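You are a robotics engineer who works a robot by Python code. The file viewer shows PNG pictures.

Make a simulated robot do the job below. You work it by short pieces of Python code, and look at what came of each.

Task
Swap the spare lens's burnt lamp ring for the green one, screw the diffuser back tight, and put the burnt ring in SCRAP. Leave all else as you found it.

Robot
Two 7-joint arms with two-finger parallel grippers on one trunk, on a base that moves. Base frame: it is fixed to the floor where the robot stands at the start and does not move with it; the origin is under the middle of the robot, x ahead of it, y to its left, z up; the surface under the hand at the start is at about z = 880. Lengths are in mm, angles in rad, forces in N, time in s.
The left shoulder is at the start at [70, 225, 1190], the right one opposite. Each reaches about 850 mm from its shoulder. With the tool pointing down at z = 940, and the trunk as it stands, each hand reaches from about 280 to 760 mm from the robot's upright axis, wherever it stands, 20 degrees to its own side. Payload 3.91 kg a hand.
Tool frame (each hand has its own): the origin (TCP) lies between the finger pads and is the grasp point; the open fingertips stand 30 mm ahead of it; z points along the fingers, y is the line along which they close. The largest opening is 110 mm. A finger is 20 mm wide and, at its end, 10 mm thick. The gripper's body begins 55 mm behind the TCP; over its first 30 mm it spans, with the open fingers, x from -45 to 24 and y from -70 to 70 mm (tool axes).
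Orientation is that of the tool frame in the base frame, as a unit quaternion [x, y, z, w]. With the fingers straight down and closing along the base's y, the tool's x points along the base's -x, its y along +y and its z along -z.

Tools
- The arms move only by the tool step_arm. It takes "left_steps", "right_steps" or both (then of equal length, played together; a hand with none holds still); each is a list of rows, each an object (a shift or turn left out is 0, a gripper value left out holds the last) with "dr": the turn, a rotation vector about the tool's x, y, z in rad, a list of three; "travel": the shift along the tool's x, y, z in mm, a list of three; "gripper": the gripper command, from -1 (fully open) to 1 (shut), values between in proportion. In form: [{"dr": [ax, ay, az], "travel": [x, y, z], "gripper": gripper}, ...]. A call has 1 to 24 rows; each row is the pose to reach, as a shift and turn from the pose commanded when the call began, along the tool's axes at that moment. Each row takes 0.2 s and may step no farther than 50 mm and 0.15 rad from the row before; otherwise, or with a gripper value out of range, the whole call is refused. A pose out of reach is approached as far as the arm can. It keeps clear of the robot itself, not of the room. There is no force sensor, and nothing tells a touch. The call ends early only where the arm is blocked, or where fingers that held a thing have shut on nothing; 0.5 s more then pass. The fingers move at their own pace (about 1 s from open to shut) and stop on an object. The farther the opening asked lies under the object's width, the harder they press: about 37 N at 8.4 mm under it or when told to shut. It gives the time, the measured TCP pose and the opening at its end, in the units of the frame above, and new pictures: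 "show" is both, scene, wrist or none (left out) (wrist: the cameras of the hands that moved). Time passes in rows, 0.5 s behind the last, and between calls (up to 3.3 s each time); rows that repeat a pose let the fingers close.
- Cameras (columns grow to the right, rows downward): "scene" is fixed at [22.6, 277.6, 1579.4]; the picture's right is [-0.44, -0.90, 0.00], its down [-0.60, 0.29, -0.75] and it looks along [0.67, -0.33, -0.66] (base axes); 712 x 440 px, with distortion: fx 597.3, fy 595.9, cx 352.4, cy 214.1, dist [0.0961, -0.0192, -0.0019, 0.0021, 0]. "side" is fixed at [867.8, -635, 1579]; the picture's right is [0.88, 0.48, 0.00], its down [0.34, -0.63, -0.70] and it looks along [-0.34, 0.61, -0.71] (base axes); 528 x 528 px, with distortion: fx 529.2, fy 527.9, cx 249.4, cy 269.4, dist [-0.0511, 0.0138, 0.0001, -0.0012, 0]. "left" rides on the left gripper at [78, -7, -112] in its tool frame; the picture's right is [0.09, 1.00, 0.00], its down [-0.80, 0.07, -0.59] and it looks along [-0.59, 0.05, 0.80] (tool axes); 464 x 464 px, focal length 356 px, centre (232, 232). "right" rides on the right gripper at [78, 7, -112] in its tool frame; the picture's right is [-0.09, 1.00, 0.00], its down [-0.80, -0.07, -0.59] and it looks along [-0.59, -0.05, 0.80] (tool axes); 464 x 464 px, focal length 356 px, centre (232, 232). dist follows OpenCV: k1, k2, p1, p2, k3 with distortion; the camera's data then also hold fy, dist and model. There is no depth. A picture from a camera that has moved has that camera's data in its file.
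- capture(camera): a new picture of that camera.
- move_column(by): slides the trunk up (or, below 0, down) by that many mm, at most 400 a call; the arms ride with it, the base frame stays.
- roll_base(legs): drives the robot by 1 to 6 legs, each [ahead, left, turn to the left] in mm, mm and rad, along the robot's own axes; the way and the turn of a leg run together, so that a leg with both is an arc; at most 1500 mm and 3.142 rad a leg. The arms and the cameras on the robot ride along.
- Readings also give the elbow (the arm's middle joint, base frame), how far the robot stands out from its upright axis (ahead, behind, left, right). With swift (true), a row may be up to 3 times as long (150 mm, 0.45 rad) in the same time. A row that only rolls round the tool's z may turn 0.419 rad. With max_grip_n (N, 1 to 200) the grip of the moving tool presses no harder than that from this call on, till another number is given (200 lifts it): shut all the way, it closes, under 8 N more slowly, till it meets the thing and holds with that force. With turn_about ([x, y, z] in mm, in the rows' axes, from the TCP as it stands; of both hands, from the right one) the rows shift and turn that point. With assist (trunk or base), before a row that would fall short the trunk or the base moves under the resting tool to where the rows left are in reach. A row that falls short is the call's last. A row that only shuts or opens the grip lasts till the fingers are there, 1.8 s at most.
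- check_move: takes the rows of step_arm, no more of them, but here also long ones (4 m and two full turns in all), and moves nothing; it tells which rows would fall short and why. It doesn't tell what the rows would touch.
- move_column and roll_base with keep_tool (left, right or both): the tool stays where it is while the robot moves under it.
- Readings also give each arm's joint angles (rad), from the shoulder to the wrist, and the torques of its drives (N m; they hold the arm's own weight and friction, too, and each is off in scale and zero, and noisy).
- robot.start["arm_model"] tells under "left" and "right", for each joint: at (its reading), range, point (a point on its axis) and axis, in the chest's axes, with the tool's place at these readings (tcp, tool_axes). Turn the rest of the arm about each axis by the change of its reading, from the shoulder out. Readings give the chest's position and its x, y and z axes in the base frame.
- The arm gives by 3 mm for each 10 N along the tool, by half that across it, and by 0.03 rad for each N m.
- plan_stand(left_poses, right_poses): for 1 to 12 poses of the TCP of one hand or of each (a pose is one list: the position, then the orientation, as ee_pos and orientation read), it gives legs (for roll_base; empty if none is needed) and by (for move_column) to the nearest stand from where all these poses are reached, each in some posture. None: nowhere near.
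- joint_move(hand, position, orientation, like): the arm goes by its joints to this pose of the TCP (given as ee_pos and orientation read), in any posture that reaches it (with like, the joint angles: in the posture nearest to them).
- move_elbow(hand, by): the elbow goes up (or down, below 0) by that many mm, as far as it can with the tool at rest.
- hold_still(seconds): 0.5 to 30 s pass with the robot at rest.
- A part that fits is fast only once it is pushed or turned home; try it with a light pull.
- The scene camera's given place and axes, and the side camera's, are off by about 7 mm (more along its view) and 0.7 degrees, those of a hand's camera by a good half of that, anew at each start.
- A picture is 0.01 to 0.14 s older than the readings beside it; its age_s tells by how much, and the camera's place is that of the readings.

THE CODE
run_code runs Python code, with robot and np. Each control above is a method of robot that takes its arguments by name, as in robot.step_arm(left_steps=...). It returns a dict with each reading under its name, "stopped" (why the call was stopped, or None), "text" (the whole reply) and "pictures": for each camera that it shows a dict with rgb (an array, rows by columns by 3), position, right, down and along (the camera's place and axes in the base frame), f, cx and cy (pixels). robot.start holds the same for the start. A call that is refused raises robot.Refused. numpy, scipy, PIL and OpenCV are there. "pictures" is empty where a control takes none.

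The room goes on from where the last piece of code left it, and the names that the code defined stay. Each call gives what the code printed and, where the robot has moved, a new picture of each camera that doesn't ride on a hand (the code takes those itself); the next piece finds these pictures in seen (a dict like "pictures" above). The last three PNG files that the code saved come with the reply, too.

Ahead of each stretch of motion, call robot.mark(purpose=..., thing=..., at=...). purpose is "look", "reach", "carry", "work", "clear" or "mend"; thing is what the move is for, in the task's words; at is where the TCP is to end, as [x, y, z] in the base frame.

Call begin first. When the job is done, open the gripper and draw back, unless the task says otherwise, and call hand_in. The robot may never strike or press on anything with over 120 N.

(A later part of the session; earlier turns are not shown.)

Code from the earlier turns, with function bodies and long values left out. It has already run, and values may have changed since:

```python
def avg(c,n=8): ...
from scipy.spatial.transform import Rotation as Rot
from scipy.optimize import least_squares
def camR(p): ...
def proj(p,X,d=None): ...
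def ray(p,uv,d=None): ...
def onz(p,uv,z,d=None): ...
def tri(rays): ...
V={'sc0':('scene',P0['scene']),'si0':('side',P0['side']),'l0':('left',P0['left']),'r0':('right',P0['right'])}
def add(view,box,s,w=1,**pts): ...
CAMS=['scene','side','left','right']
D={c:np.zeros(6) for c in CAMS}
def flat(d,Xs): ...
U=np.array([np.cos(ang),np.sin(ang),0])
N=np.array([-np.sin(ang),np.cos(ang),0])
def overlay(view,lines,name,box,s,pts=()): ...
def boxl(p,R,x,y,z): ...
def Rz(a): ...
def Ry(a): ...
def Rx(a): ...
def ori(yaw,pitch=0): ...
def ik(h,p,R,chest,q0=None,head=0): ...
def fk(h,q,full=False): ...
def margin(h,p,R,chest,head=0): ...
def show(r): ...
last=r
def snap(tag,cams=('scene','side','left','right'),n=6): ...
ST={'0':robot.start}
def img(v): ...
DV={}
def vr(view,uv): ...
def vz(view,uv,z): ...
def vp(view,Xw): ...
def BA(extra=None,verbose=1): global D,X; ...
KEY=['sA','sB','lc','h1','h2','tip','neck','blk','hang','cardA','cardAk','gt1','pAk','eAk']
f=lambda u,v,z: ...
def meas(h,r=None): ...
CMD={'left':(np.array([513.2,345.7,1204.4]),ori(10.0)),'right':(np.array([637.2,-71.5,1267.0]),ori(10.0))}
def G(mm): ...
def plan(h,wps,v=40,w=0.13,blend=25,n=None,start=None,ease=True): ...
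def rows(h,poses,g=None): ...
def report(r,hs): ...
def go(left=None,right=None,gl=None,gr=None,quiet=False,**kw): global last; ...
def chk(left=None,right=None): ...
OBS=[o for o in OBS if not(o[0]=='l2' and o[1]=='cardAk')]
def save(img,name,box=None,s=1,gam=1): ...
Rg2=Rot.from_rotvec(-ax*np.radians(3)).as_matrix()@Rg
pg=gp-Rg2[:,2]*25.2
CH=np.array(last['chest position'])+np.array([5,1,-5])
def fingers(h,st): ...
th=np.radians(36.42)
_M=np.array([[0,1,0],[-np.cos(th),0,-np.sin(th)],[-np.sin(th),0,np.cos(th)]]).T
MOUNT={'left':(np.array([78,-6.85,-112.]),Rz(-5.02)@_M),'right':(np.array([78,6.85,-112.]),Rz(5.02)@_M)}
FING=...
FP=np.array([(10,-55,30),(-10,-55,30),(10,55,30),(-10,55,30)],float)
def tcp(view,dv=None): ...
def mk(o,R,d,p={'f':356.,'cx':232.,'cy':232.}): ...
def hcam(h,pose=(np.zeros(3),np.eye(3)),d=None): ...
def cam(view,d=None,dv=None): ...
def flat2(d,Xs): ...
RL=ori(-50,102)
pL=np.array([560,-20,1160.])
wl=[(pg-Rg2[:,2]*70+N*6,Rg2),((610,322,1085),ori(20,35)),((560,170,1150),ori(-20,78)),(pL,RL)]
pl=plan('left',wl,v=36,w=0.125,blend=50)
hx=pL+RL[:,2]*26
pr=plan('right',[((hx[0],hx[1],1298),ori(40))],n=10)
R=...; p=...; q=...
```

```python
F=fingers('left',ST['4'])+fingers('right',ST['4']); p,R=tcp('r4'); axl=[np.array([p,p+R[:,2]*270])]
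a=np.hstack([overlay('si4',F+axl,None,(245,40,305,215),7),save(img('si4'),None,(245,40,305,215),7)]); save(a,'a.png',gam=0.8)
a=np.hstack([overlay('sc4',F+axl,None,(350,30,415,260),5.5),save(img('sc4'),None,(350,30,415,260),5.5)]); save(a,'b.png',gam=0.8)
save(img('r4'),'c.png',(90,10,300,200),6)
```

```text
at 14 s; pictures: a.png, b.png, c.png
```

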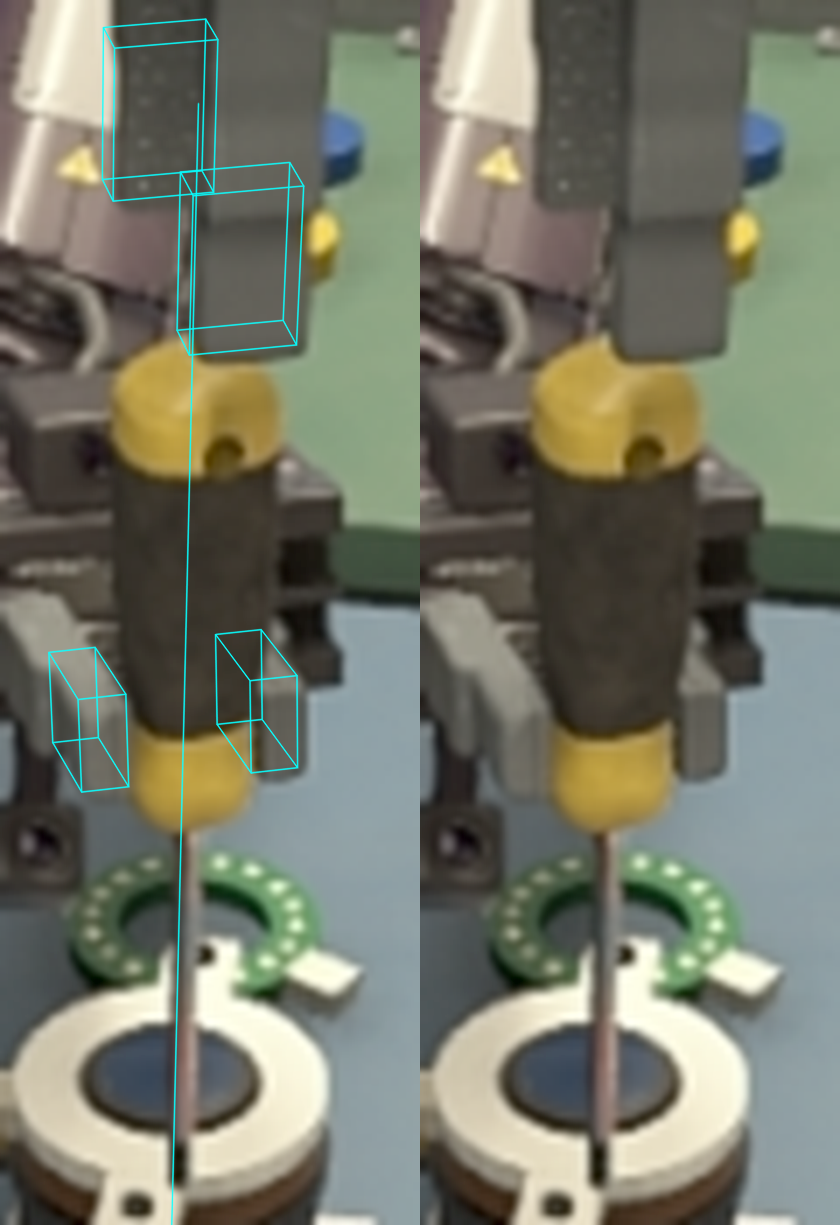

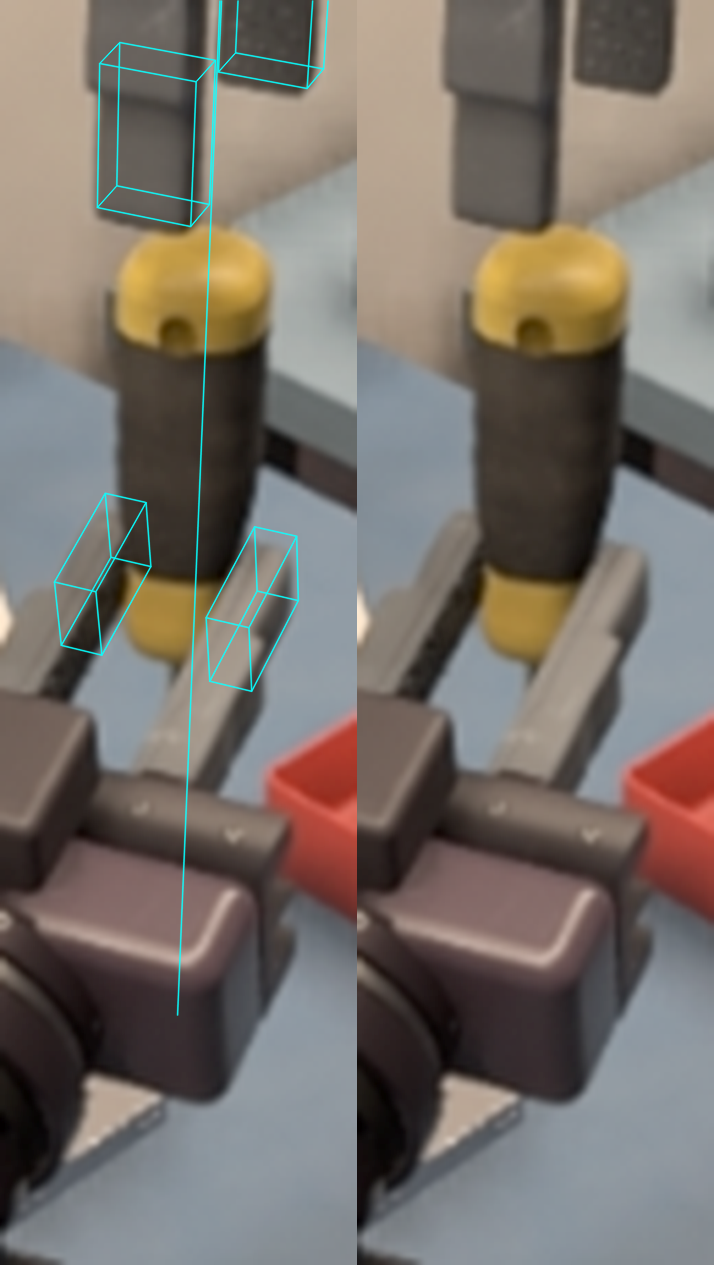

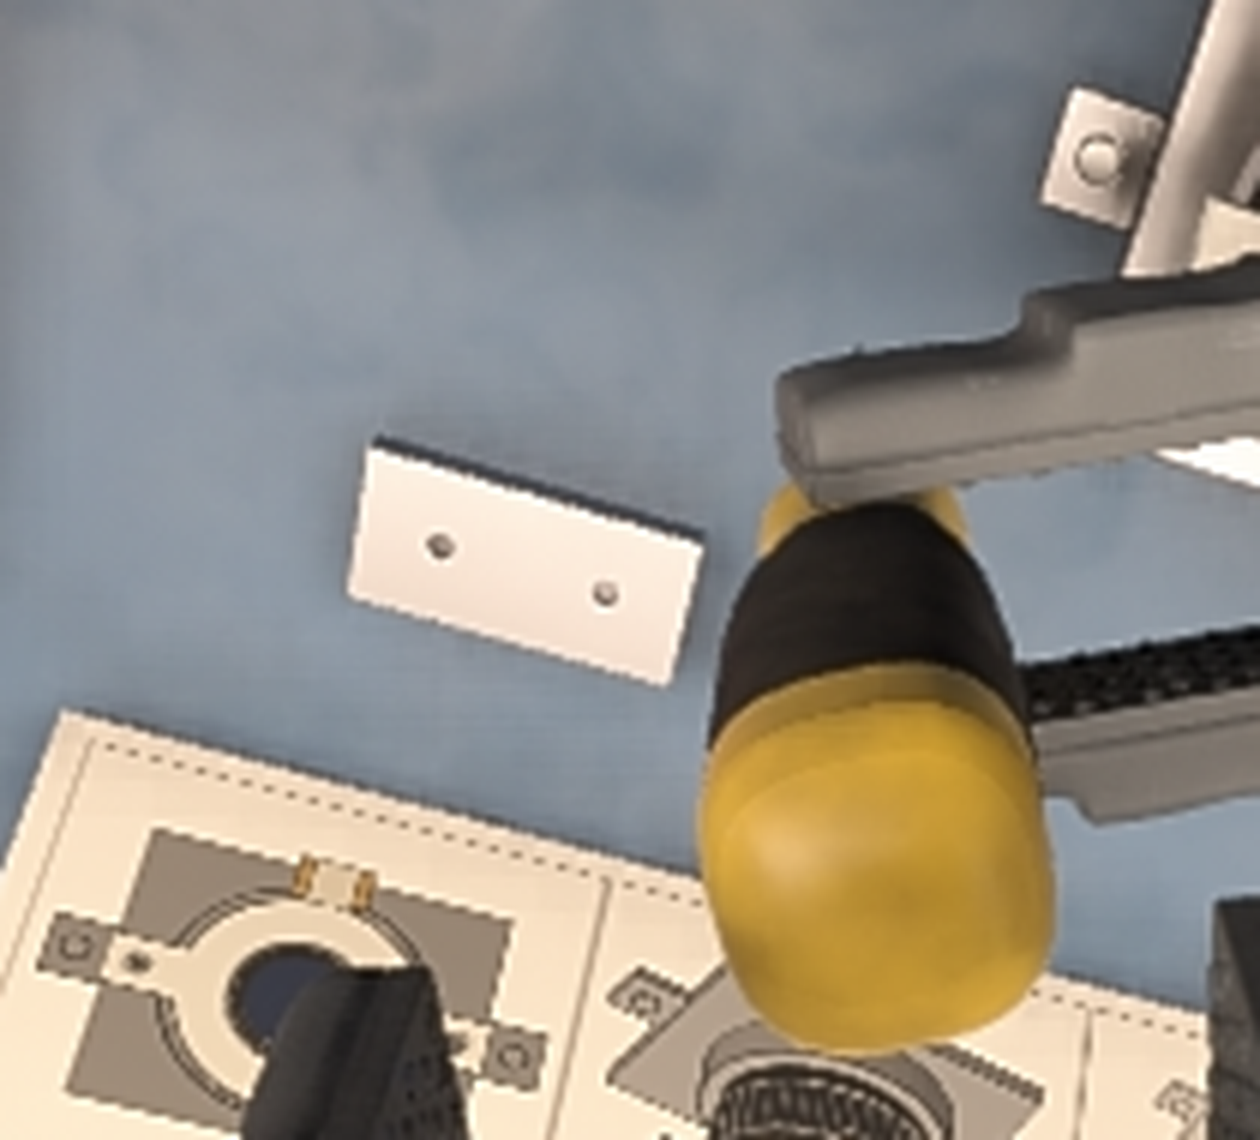

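```python
add('r4',(90,10),6,h1=(605,593),h2=(440,546),k1f=(706,546),k1k=(668,689),k2f=(368,445),k2k=(346,594),cardB=(62,707),bB=(1097,158),fBf=(1077,86),fBk=(1039,203))
FOBS=[]
def addf(view,box,s,hv,w,*pts):
    for t,uv in pts: FOBS.append((view,hv,np.array(t,float),np.array(box,float)+np.array(uv)/s,w))
addf('si4',(245,40),7,'r4',.8,((0,-37.5,30),(252,357.5)))
addf('sc4',(350,30),5.5,'r4',.8,((0,37.5,30),(141,223)),((0,-28,30),(260.5,88.5)))
addf('sc0',(60,120),5,'l0',.4,((10,60,30),(354,1008)),((10,-60,30),(914,816)))
addf('si0',(110,0),4.5,'r0',.4,((0,-65,30),(279,1047)),((0,55,30),(503,822)))
addf('si0',(110,0),4.5,'l0',.4,((0,-65,30),(791,519)),((0,55,30),(909,401)))
def BA(verbose=1):
    global X,D
    from collections import Counter
    cnt=Counter(o[1] for o in OBS); names=sorted(n for n in cnt if cnt[n]>1); idx={n:i for i,n in enumerate(names)}
    ob=[o for o in OBS if o[1] in idx]; views=sorted({o[0] for o in ob}); hv=sorted({v for v in views if V[v][0] in MOUNT}|{f[1] for f in FOBS})
    G_={v:([idx[o[1]] for o in ob if o[0]==v],np.array([o[2] for o in ob if o[0]==v]),np.array([o[3] for o in ob if o[0]==v])[:,None]) for v in views}
    X0=[X[n] if n in X else tri([vr(o[0],o[2]) for o in ob if o[1]==n])[0] for n in names]; k=24+6*len(hv)
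    def un(x): return {c:x[6*i:6*i+6] for i,c in enumerate(CAMS)},{v:x[24+6*i:30+6*i] for i,v in enumerate(hv)},x[k:].reshape(-1,3)
    def res(x):
        d,dv,Xs=un(x); r=[]
        for v in views:
            ii,uv,w=G_[v]; r+=list(((np.atleast_2d(proj(cam(v,d[V[v][0]],dv.get(v)),Xs[ii]))-uv)*w/0.3).ravel())
        for v,h_,t,uv,w in FOBS:
            p,R=tcp(h_,dv[h_]); r+=list((proj(cam(v,d[V[v][0]],dv.get(v)),p+R@t)-uv)*w/0.3)
        for c in CAMS: r+=list(d[c]/((1 if c in('scene','side') else 0.55)*np.array([4,4,7,.007,.007,.007])))
        for v in hv: r+=list(dv[v]/np.array([.5,.5,.5,.0015,.0015,.0015]))
        r+=flat2(d,dict(zip(names,Xs)))
        return np.array(r)
    s=least_squares(res,np.concatenate([D[c] for c in CAMS]+[DV.get(v,np.zeros(6)) for v in hv]+X0),loss='soft_l1',f_scale=2,x_scale='jac',max_nfev=15)
    D,dv,Xs=un(s.x); DV.update(dv); X=dict(zip(names,Xs)); print('cost',s.cost,len(s.fun),len(s.x))
    if verbose:
        for c in CAMS: print(c,D[c][:3],np.degrees(D[c][3:]))
        for v in hv: print(v,DV[v][:3],np.degrees(DV[v][3:]))
        for n in names:
            e=[(o[0],round(float(np.linalg.norm(vp(o[0],X[n])-o[2])),1)) for o in ob if o[1]==n]
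            if verbose==2 or n in KEY or max(t[1] for t in e)>0.9: print(n,X[n],e)
KEY=['sA','sB','lc','h1','h2','tip','neck','gt1','pAk','eAk']
BA()
for v,h_,t,uv,w in FOBS:
    p,R=tcp(h_); print(v,vp(v,p+R@t)-uv)
def fitaxis(obs,p,R):
    def res(x):
        A=p+R@[x[0],x[1],0]; d=R@[x[2],x[3],1]; r=[]
        for v,uv in obs:
            c,u=vr(v,uv); n=np.cross(u,d); r.append((A-c)@n/np.linalg.norm(n))
        return np.array(r)
    s=least_squares(res,np.zeros(4)); return s.x,s.fun
B=lambda b,s,uv:np.array(b,float)+np.array(uv)/s
ob=[('si4',B((245,40),7,u)) for u in[(196.5,420),(192.5,770),(187.5,840),(178.5,1180)]]+[('sc4',B((350,30),5.5,u)) for u in[(552-357,290),(547.5-357,450),(534-357,670)]]+[('r4',B((90,10),6,u)) for u in[(863.5,530),(877.5,860)]]+[('l4',B((0,0),2,u)) for u in[(538,5),(495,310)]]
p,R=tcp('r4')
for o in(ob,ob[:-2]):
    x,f=fitaxis(o,p,R); print(x[:2],np.degrees(x[2:]),f,'at 80:',x[:2]+80*x[2:],'at 260:',x[:2]+260*x[2:])
x,f=fitaxis(ob,p,R); A=p+R@[x[0],x[1],0]; d=R@[x[2],x[3],1]; d/=np.linalg.norm(d); print(A,d*100)
for nm,v,uv in[('tip','si4',B((245,40),7,(178.5,1188))),('collar end','si4',B((245,40),7,(192,738))),('butt','r4',B((90,10),6,(880,900))),('butt','sc4',B((350,30),5.5,(195,262)))]:
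    print(nm,R.T@(tri([(A,d),vr(v,uv)])[0]-p))
print('left tcp in right',R.T@(tcp('l4')[0]+tcp('l4')[1]@[-10,0,30]-p))
```

```text
cost 88.04347783167468 405 201
scene [ 1.1  -2.74  0.75] [0.58 0.23 0.24]
side [-3.16  0.38 -9.69] [ 0.2  -0.27  0.29]
left [-2.87 -0.2  -0.18] [ 0.12 -0.48 -0.11]
right [ 1.57 -1.22  1.58] [-0.35 -0.06  0.04]
l0 [-0.3   0.84  0.31] [ 0.03  0.08 -0.04]
l1 [-0.   -0.06  0.58] [-0.02 -0.04  0.01]
l2 [-0.24 -0.57 -0.02] [-0.01 -0.01 -0.01]
r0 [0.27 0.22 0.03] [ 0.07 -0.06 -0.02]
r1 [-0.06 -0.16 -0.2 ] [-0.02  0.02 -0.02]
r4 [ 0.36 -0.07 -0.86] [-0.06 -0.07  0.06]
eAk [504.43 140.29 978.35] [('sc0', 0.6), ('si0', 0.4), ('l0', 0.3)]
gt1 [492.78 258.88 889.23] [('si0', 0.2), ('l0', 0.2), ('sc0', 0.3), ('l1', 0.3)]
h1 [680.54 -40.58 891.3 ] [('si0', 0.1), ('sc0', 0.4), ('r1', 0.1), ('r4', 0.1)]
h2 [693.31 -78.47 891.35] [('si0', 0.2), ('r0', 0.3), ('sc0', 0.3), ('r1', 0.3), ('r4', 0.0)]
lc [516.06  73.77 980.47] [('sc0', 0.0), ('si0', 0.0)]
neck [694.17 342.24 888.19] [('l0', 0.2), ('sc0', 0.6), ('l1', 0.3), ('l2', 0.6)]
pAk [546.94 151.75 885.05] [('sc0', 0.1), ('si0', 0.1), ('l0', 0.3), ('l1', 0.5)]
sA [498.64 126.78 980.36] [('sc0', 0.0), ('si0', 0.1), ('l0', 0.0)]
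sB [533.81  20.56 980.39] [('sc0', 0.0), ('si0', 0.0)]
tip [600.7  298.13 883.54] [('si0', 0.5), ('l0', 0.5), ('sc0', 0.4), ('l1', 0.4)]
si4 [-0.22 -0.11]
sc4 [ 0.18 -0.  ]
sc4 [-0.18 -0.44]
sc0 [0.59 0.83]
sc0 [0.58 0.83]
si0 [0.66 0.01]
si0 [-0.11 -0.31]
si0 [-0.21 -0.15]
si0 [-0.61 -0.11]
[-0.93  4.33] [ 0.16 -0.55] [-0.35  0.74  0.09  0.16 -0.07  0.1  -1.38  0.03  0.12  0.89  0.99] at 80: [-0.7   3.56] at 260: [-0.18  1.83]
[-0.71  3.82] [-0.07 -0.24] [-0.42  0.46 -0.24 -0.42 -0.11  0.29 -0.85  0.42 -0.03] at 80: [-0.8   3.49] at 260: [-1.02  2.73]
[ 573.36  -37.08 1299.08] [  0.53  -1.26 -99.99]
tip [ -0.3    1.86 254.2 ]
collar end [ -0.76   2.98 134.93]
butt [-0.77  3.75 56.39]
butt [-0.9   3.84 55.32]
left tcp in right [  0.5   -2.5  121.23]
at 14 s; pictures: none, as the robot has not moved
```

```python
p0,R0=CMD['right']; pt=p0+R0@np.array([-0.7,3.5,82])
robot.mark(purpose='reach',thing='screwdriver',at=list(map(float,pt)))
go(right=plan('right',[(p0+R0@np.array([-0.7,3.5,25]),ori(47)),(pt,ori(47))],v=28,blend=10),gr=G(50))
go(right=[CMD['right']],gr=1)
HAND={'left':CMD['left'],'right':CMD['right']}
snap(5); save(img('r5'),'a.png',s=2,gam=0.7)
```

```text
t 15.4 stopped None chest [74.4, 18.4, 1279.7]
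  right [ 574.7  -39.1 1216.1] err [ 0.07 -2.75  0.1 ] deg [-0.2   0.16  0.29] open 49.6 
    q [2.562, 0.377, -2.307, 1.7, -1.203, 0.852, 2.058] tau [12.14, -0.89, 5.56, -4.72, 0.11, 0.25, -0.07]
t 16.4 stopped None chest [74.6, 18.3, 1279.7]
  right [ 575.   -39.  1216.1] err [ 0.37 -2.65  0.1 ] deg [-0.2   0.16  0.29] open 29.0 
    q [2.562, 0.375, -2.307, 1.698, -1.204, 0.853, 2.056] tau [11.65, -0.06, 6.59, -4.94, -0.02, 0.09, 0.0]
at 16 s; pictures: scene, side, a.png
```

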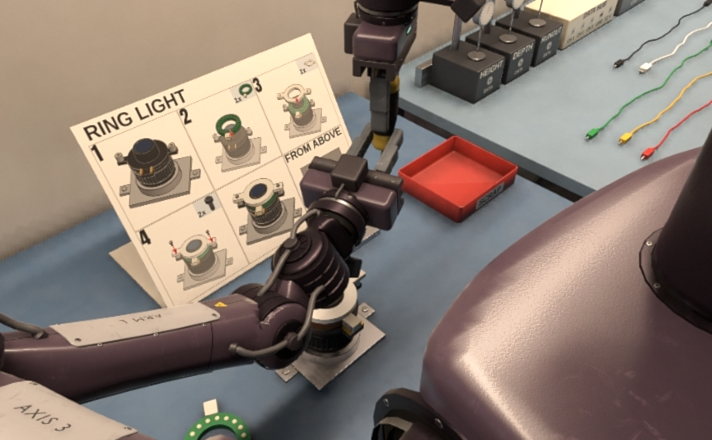

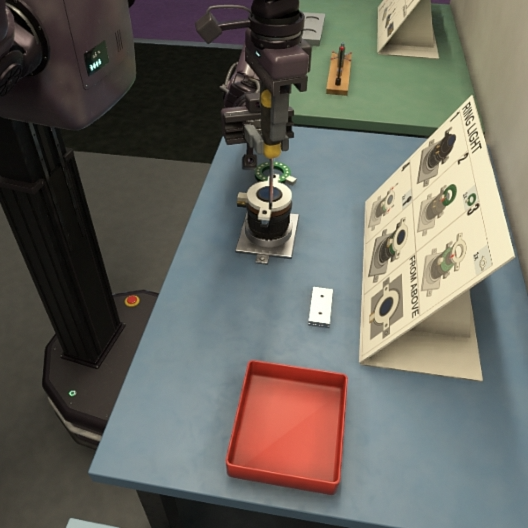

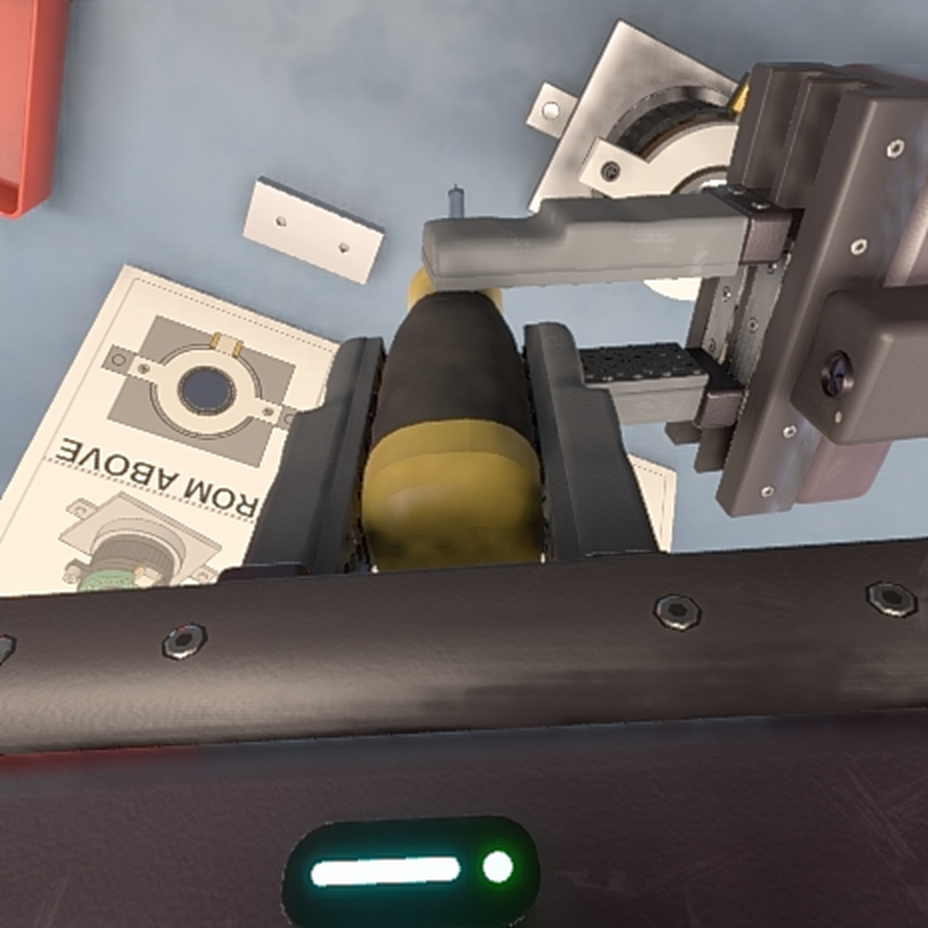

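```python
for yaw in(-40,-50,-60):
    Rv=ori(yaw,42); f_=Rz(yaw)[:,0]; pv=X['sA']-f_*45+Rz(yaw)[:,1]*-8; pv[2]=1040
    q,ep,er,pts=ik('left',pv,Rv,CH,last['left_joint angles'],10); print(yaw,pv,q,round(ep),pts[3].round(),pts[4].round(),pts[5].round(),proj(hcam('left',(pv,Rv)),[X['sA'],X['sB'],X['h1'],X['h2']]).round().tolist())
yaw=-52;Rv=ori(yaw,42); pv=X['sA']-Rz(yaw)[:,0]*45-Rz(yaw)[:,1]*8; pv[2]=1040
pl=plan('left',[(pL-RL[:,2]*55,RL),((490,110,1100),ori(yaw,70)),(pv,Rv)],blend=30)
chk(pl)
save(img('r5'),'a.png',(210,0,380,130),7)
```

```text
-40 [ 459.02  149.57 1040.  ] [ 1.33  1.08 -1.49  2.4  -0.84 -0.42  1.79] 0 [ 211.  531. 1241.] [ 349.  280. 1237.] [ 362.  231. 1181.] [[256.0, 137.0], [168.0, 186.0], [227.0, 161.0], [210.0, 170.0]]
-50 [ 463.58  156.11 1040.  ] [ 1.35  1.13 -1.5   2.34 -0.8  -0.22  1.58] 0 [ 200.  536. 1247.] [ 363.  301. 1236.] [ 382.  254. 1181.] [[256.0, 137.0], [191.0, 191.0], [261.0, 163.0], [246.0, 173.0]]
-60 [ 469.21  161.75 1040.  ] [ 1.38  1.13 -1.52  2.25 -0.8  -0.03  1.4 ] 0 [ 200.  536. 1251.] [ 382.  317. 1237.] [ 406.  272. 1181.] [[256.0, 137.0], [213.0, 195.0], [295.0, 163.0], [283.0, 174.0]]
11 rows: every row is in reach
at 16 s; pictures: scene, side, a.png
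```

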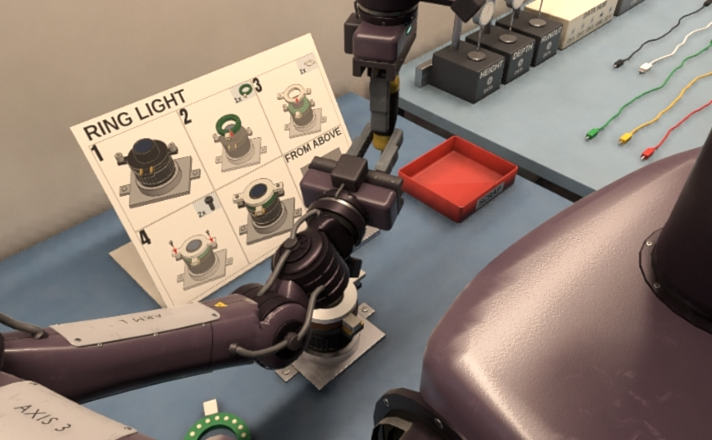

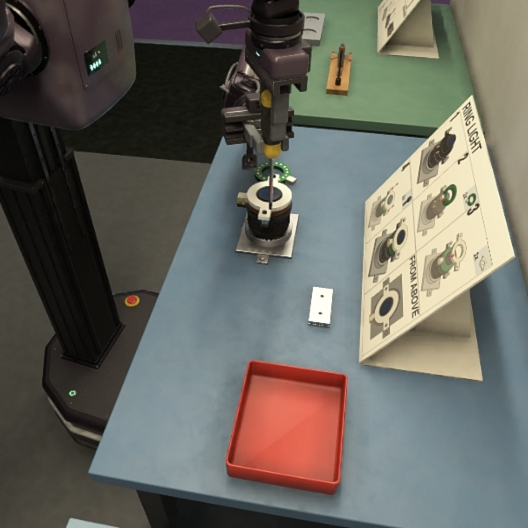

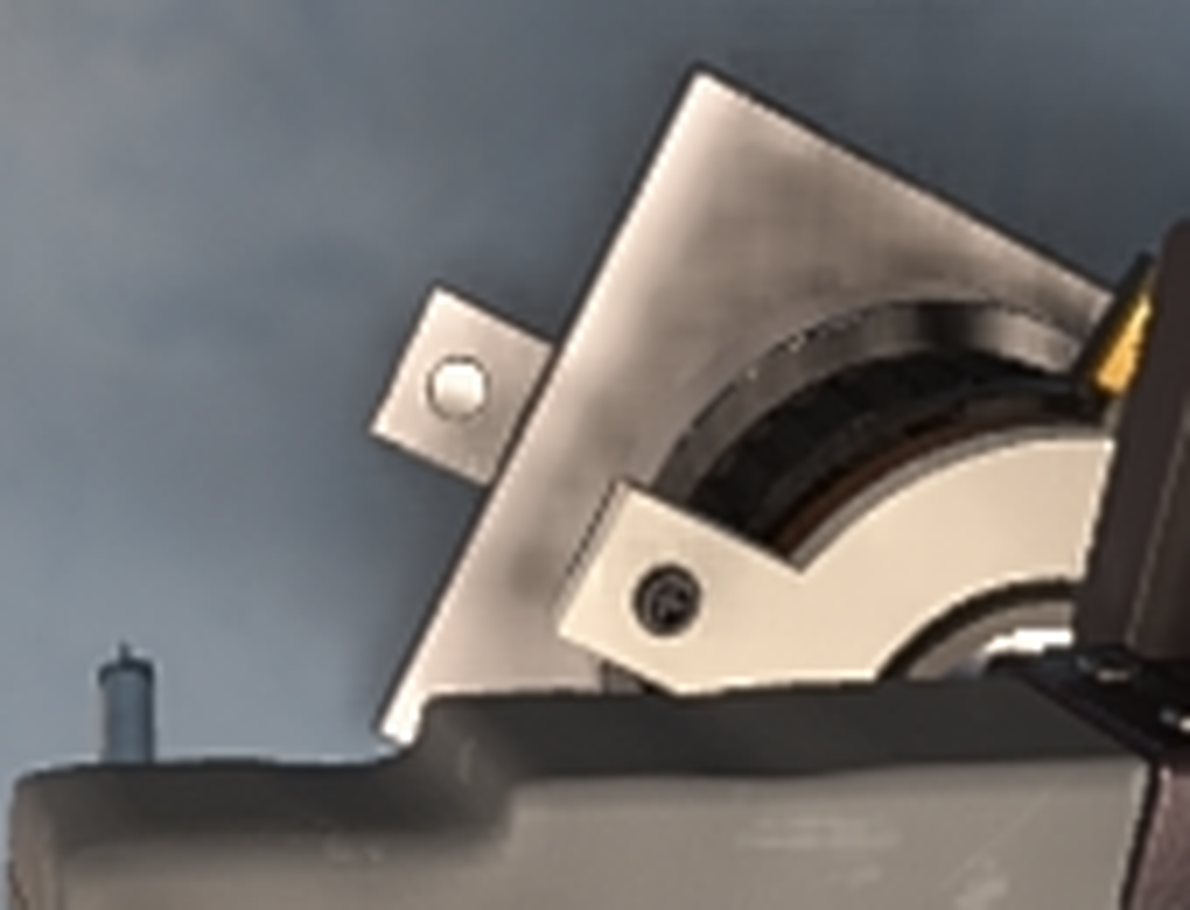

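```python
add('r5',(210,0),7,bB=(457,386),fBf=(439,287),fBk=(369,432),pBf=(699,69),sB=(667,600),eBf=(620,483),eBk=(557,633))
pA=np.array([X['sA'][0],X['sA'][1]+1.5,982+173+12])
q,ep,er,pts=ik('right',pA,ori(47),CH,last['right_joint angles'],10); print(q,ep)
yA=47-np.degrees(2.7-q[6]); print(yA)
robot.mark(purpose='clear',thing='screwdriver',at=list(map(float,pv)))
go([CMD['left']],gl=G(50),quiet=True)
pr=plan('right',[(pA,ori(yA))],n=8)
go(pl,[CMD['right']]*6+pr,gl=[G(50),G(60),-1])
VIEWL=CMD['left']
snap(6); save(img('l6'),'a.png',s=2.5,gam=0.8); save(img('r6'),'b.png',s=2.5,gam=0.8)
```

```text
[ 2.31  0.07 -1.95  1.62 -1.22  0.72  2.46] 2.411662016538279e-13
33.125711233160445
t 21.1 stopped None chest [72.8, 20.4, 1280.0]
  left [ 463.5  156.6 1042.3] err [-1.13 -0.71  2.3 ] deg [-0.55  0.04  0.1 ] open 110.0 
    q [1.897, 1.066, -2.112, 2.334, -0.541, -0.134, 1.632] tau [11.35, -2.35, 7.89, 1.17, 1.13, -0.06, 0.01]
  right [ 497.6  126.9 1168.1] err [-1.04 -1.38  1.1 ] deg [ 0.    0.   -0.02] open 29.0 
    q [2.342, 0.077, -1.986, 1.644, -1.162, 0.738, 2.728] tau [12.15, 4.07, 5.82, -4.68, -0.05, 0.14, -0.04]
at 21 s; pictures: scene, side, a.png, b.png
```

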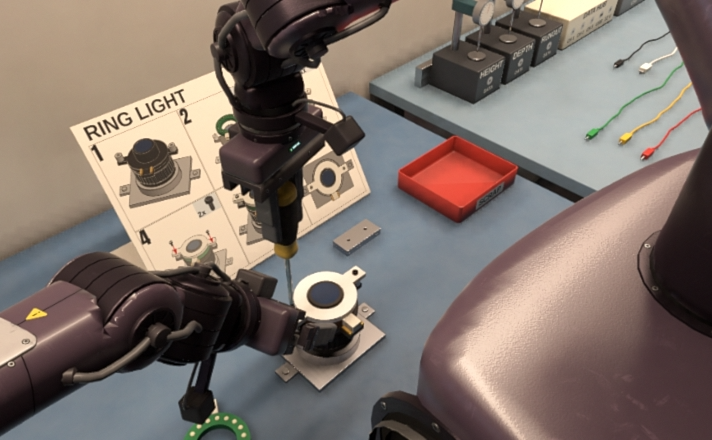

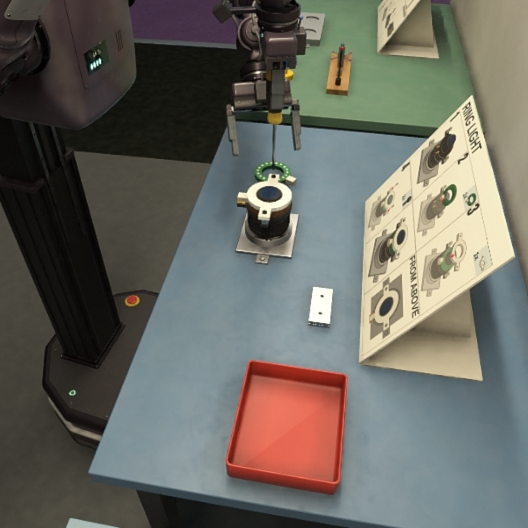

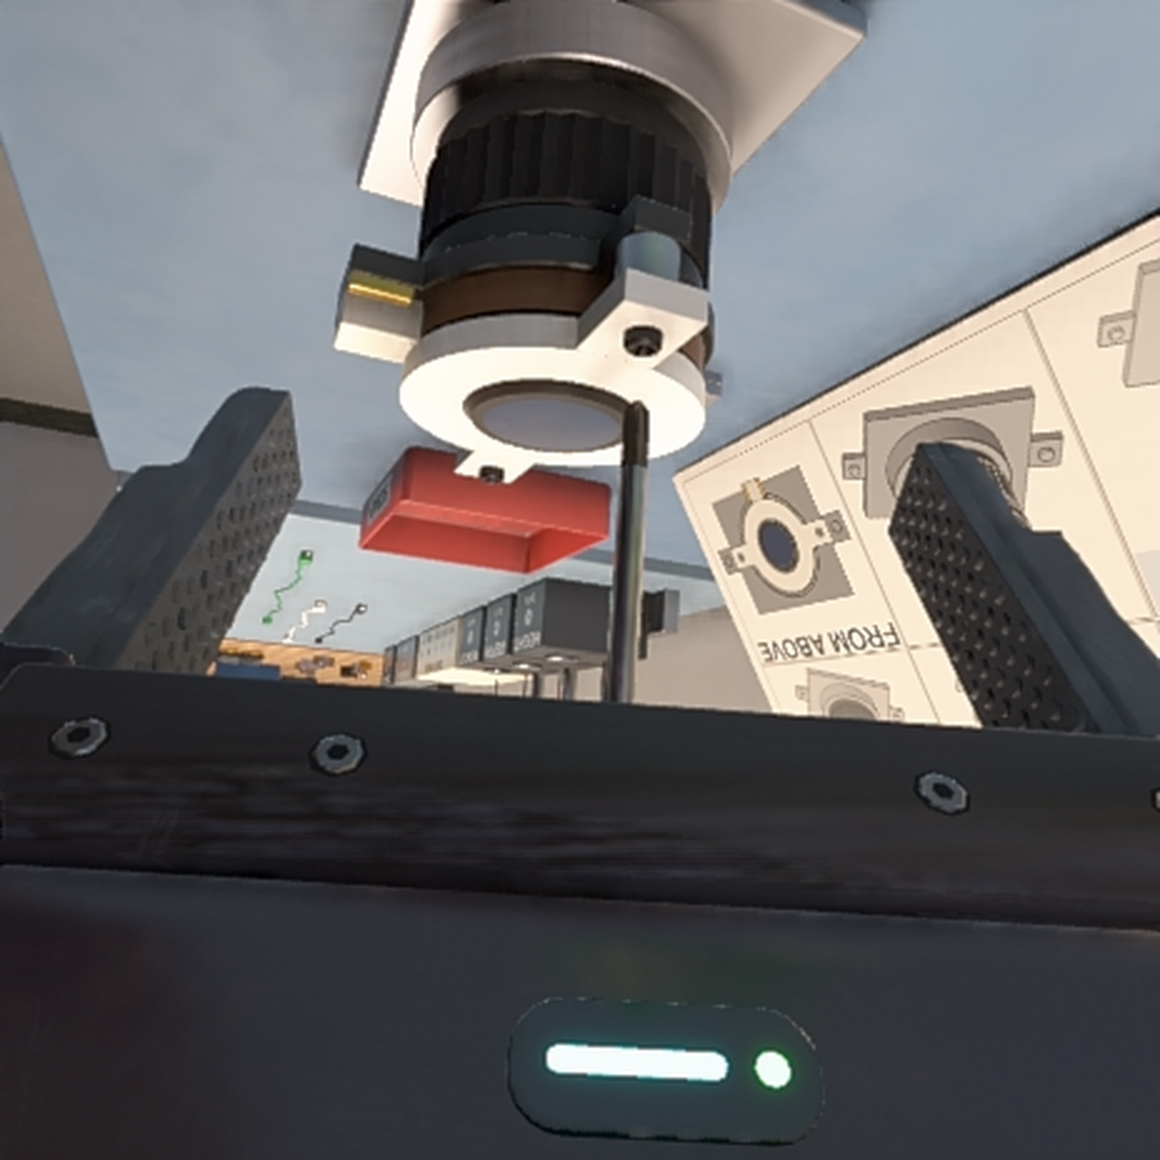

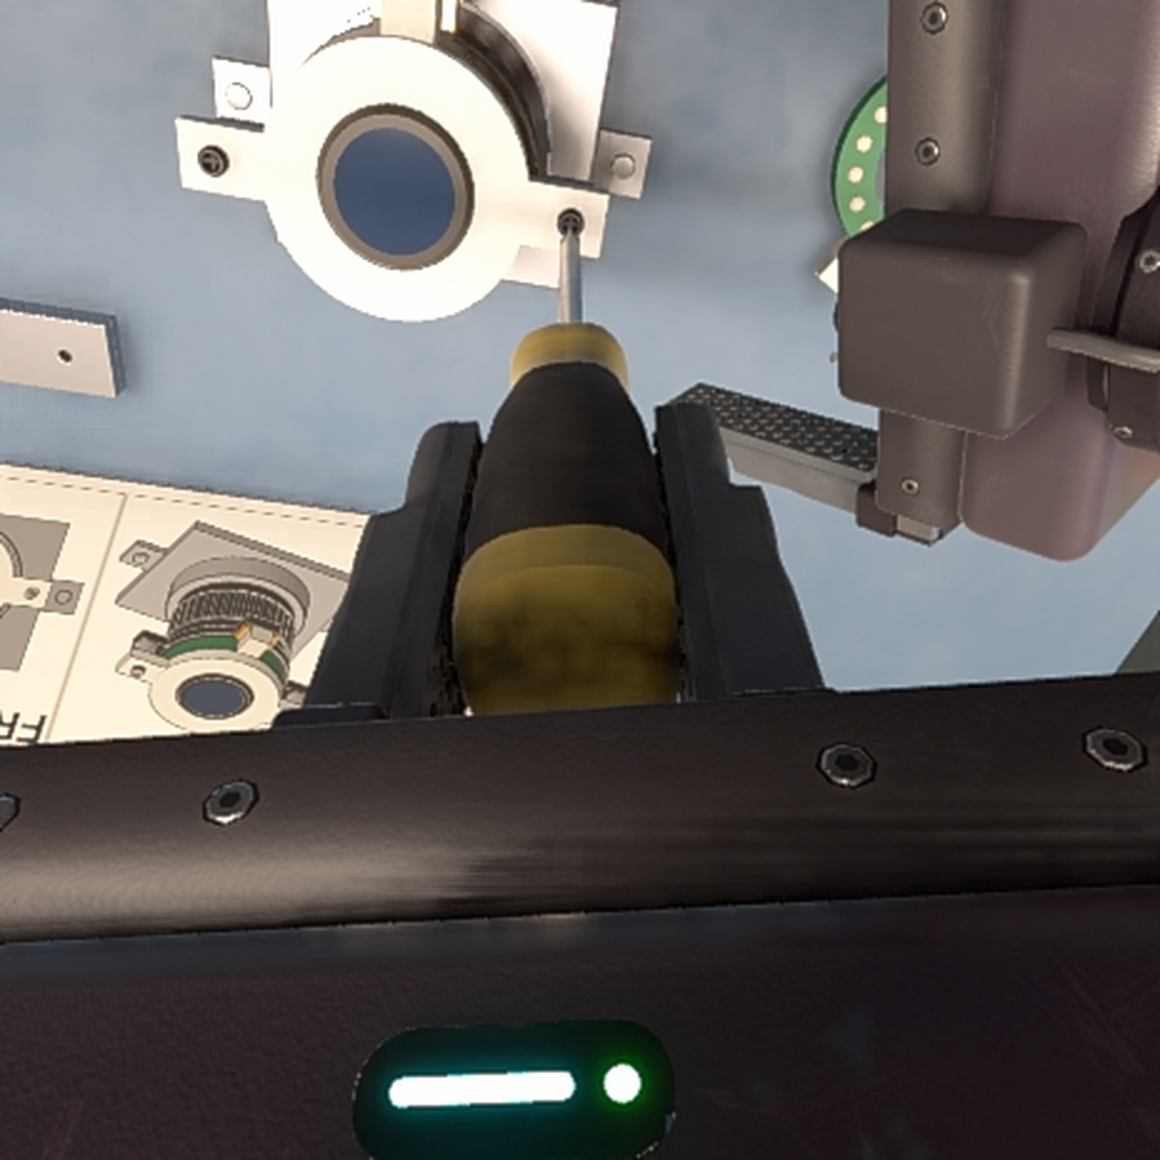

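```python
save(img('l6'),'a.png',(170,95,300,205),10,0.7)
save(img('r6'),'b.png',(60,10,270,135),6,0.8)
save(np.hstack([save(img('r6'),None,(213,73,243,108),22,0.6),save(img('r6'),None,(70,47,100,82),22,0.6)]),'c.png')
```

```text
at 21 s; pictures: a.png, b.png, c.png
```

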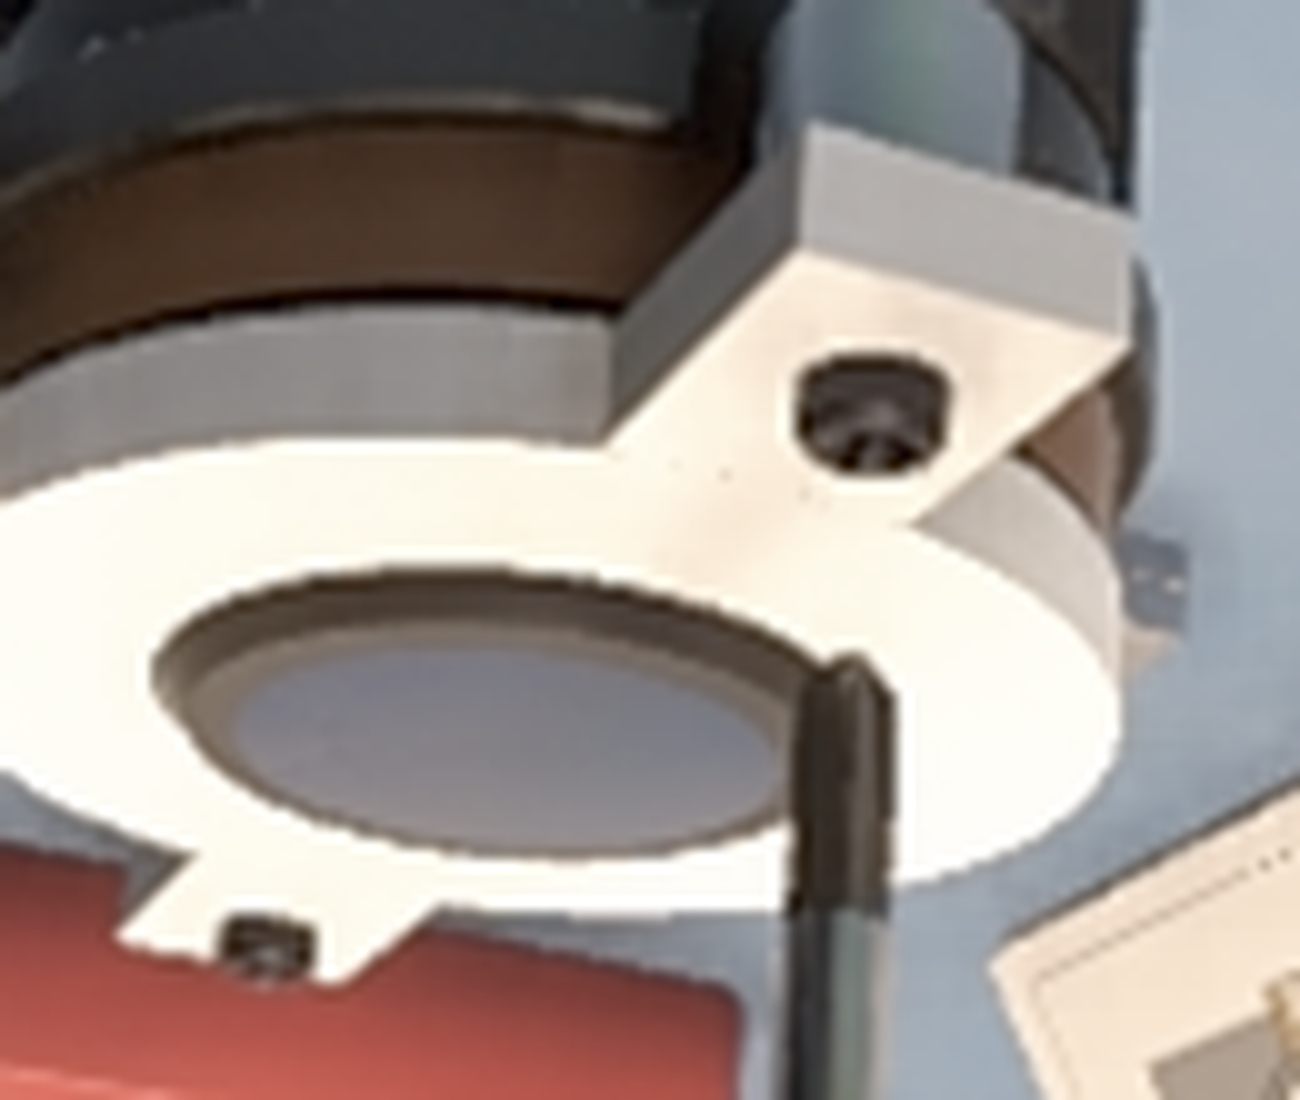

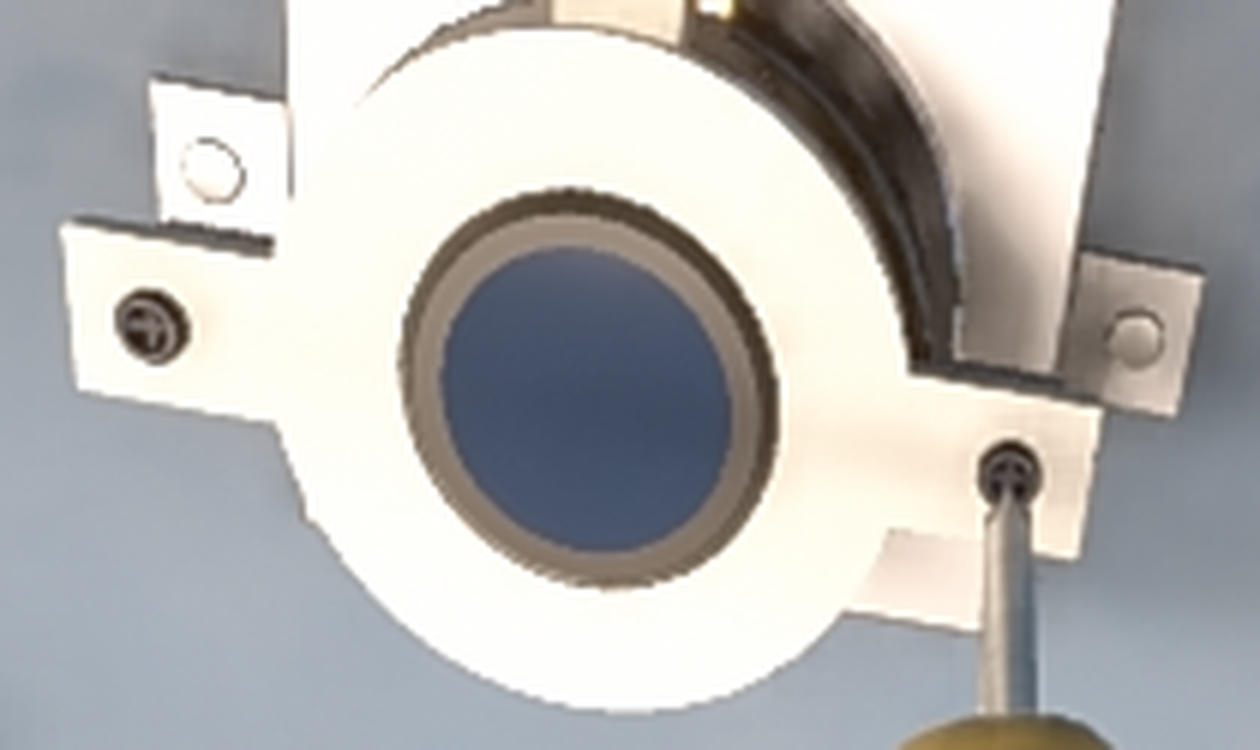

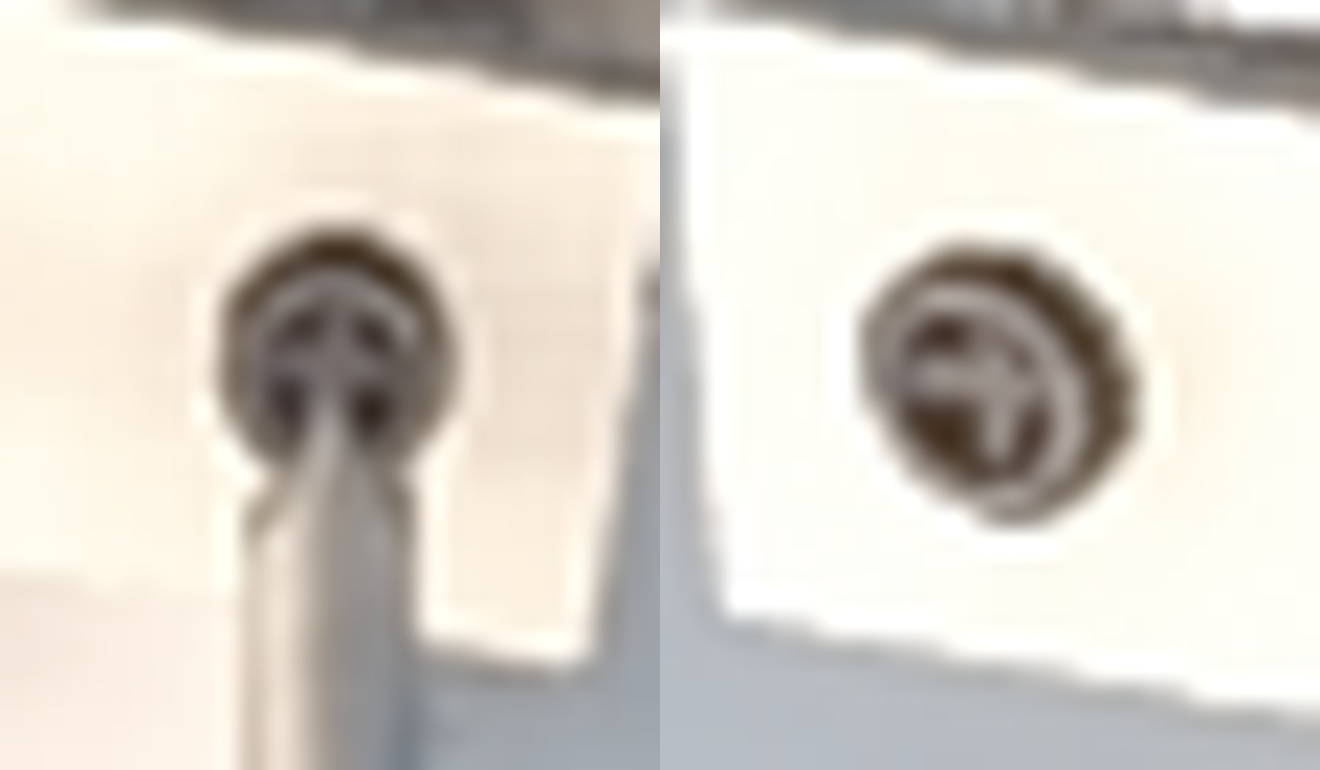

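```python
add('l6',(170,95),10,sA=(872.5,414),sB=(267,948),eAf=(802,248),eAk=(1131,343),eBf=(116,938),eBk=(338,988),cardB=(988,962),nAf=(606,446),nAk=(912,525),eAf_lo=(808,121))
add('l6',(0,0),2.5,w=.6,pAk=(864,37),pBf=(360,187),tb1=(335,347))
add('r6',(60,10),6,sA=(1010,472),sB=(152,326),eAf=(1103,409),eAk=(1080,562),eBf=(60,226),eBk=(77,389),nAf=(910,374),fBf=(149,78),bB=(213,171),fAf=(1205,273),fAk=(1176,419),bA=(1135,339),lc=(588,396))
add('r6',(0,0),2.5,w=.6,h1=(65,355),k1f=(104,323),k1k=(116,398))
BA()
pr_,Rr=tcp('r6')
ob=[('l6',B((170,95),10,u)) for u in[(845,720),(837.5,900)]]+[('l6',B((0,0),2.5,(617.5,695)))]+[('r6',B((213,73),22,u)) for u in[(329,540),(329,740)]]+[('r6',B((0,0),2.5,u)) for u in[(569,370),(566,600)]]
x,f=fitaxis(ob,pr_,Rr); print(x[:2],np.degrees(x[2:]),f,x[:2]+170*x[2:])
A=pr_+Rr@[x[0],x[1],0]; d=Rr@[x[2],x[3],1]; d/=np.linalg.norm(d)
tp=tri([(A,d),vr('l6',B((170,95),10,(848,650)))])[0]; TIP=Rr.T@(tp-pr_); print(tp,TIP,'to screw',X['sA']-tp)
print('black end',Rr.T@(tri([(A,d),vr('l6',B((170,95),10,(837,935)))])[0]-pr_))
up=np.array([0,0,1.])
print('ear lo',tri([(X['eAf'],up),vr('l6',B((170,95),10,(808,121)))]))
print('head r',np.linalg.norm(vz('l6',B((170,95),10,(794,408)),X['sA'][2])-vz('l6',B((170,95),10,(951,420)),X['sA'][2]))/2)
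def circ(c,r,z,n=60): t=np.linspace(0,2*np.pi,n); return np.c_[c[0]+r*np.cos(t),c[1]+r*np.sin(t),np.full(n,z)]
LC=(X['sA']+X['sB'])/2; ZD=X['eAk'][2]; print(LC,ZD,np.degrees(np.arctan2(*(X['sA']-X['sB'])[[1,0]])),np.linalg.norm(X['sA']-X['sB']))
overlay('l6',[circ(X['sA'],4,ZD),circ(X['sA'],4,ZD+3),circ(LC,42,ZD),circ(LC,42,ZD-7),circ(LC,42,ZD-18),circ(LC,23,ZD)],'a.png',(125,70,305,205),7,[tp])
```

```text
cost 156.36590111118798 491 222
scene [ 1.75 -4.36  2.84] [0.51 0.21 0.2 ]
side [-2.58  0.4  -8.37] [ 0.22 -0.31  0.31]
left [-2.64 -0.14 -0.37] [ 0.15 -0.54 -0.2 ]
right [ 1.59 -1.12  1.39] [-0.33 -0.06  0.06]
l0 [0.05 0.25 0.35] [ 0.    0.07 -0.02]
l1 [ 0.09 -0.34  0.48] [-0.08 -0.04  0.01]
l2 [-0.21 -1.14 -0.07] [-0.03 -0.01 -0.01]
l6 [-0.13  1.61 -0.53] [ 0.03 -0.02  0.05]
r0 [ 0.38  0.24 -0.02] [ 0.05 -0.06 -0.02]
r1 [-0.05 -0.25 -0.25] [-0.04  0.02 -0.01]
r4 [ 0.49 -0.24 -0.92] [-0.05 -0.06  0.07]
r5 [-0.22  0.37  0.21] [ 0.    0.05 -0.  ]
r6 [-0.37 -0.04  0.51] [ 0.01 -0.02 -0.01]
binAk [ 781.44 -192.15  919.64] [('sc0', 0.1), ('si0', 0.2), ('r0', 1.0)]
eAk [504.67 139.67 978.75] [('sc0', 0.5), ('si0', 0.4), ('l0', 0.6), ('l6', 0.2), ('r6', 0.7)]
gt1 [492.8  257.79 890.09] [('si0', 0.2), ('l0', 0.2), ('sc0', 0.3), ('l1', 0.3)]
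h1 [680.24 -40.76 891.8 ] [('si0', 0.1), ('sc0', 0.4), ('r1', 0.1), ('r4', 0.0), ('r6', 0.2)]
h2 [693.04 -78.62 891.87] [('si0', 0.2), ('r0', 0.3), ('sc0', 0.3), ('r1', 0.3), ('r4', 0.0)]
lc [515.99  72.7  981.12] [('sc0', 0.3), ('si0', 0.2), ('r6', 0.3)]
neck [693.69 341.21 888.9 ] [('l0', 0.2), ('sc0', 0.7), ('l1', 0.3), ('l2', 0.7)]
pAk [547.02 150.68 885.96] [('sc0', 0.1), ('si0', 0.1), ('l0', 0.2), ('l1', 0.6), ('l6', 0.7)]
sA [498.9  125.93 980.5 ] [('sc0', 0.2), ('si0', 0.2), ('l0', 0.3), ('l6', 0.2), ('r6', 0.5)]
sB [534.4   19.93 980.5 ] [('sc0', 0.0), ('si0', 0.4), ('r5', 0.0), ('l6', 0.2), ('r6', 0.1)]
tb1 [456.73  61.58 975.19] [('sc0', 1.9), ('si0', 1.9), ('l6', 2.7)]
tip [600.51 297.05 884.21] [('si0', 0.5), ('l0', 0.5), ('sc0', 0.4), ('l1', 0.4)]
[ 1.16 -0.46] [-0.52 -0.4 ] [ 0.12 -0.14  0.02  0.05 -0.02 -0.06  0.04] [-0.38 -1.66]
[498.58 125.73 994.34] [ -0.31  -1.71 174.  ] to screw [  0.32   0.21 -13.84]
black end [ -0.39  -1.55 157.75]
ear lo (array([485.82, 133.62, 971.6 ]), [0.02002511287837259, 0.02002511287835108])
head r 4.33369746501056
[516.65  72.93 980.5 ] 978.7506270729591 108.51643626647518 111.79392389551808
at 21 s; pictures: a.png
```

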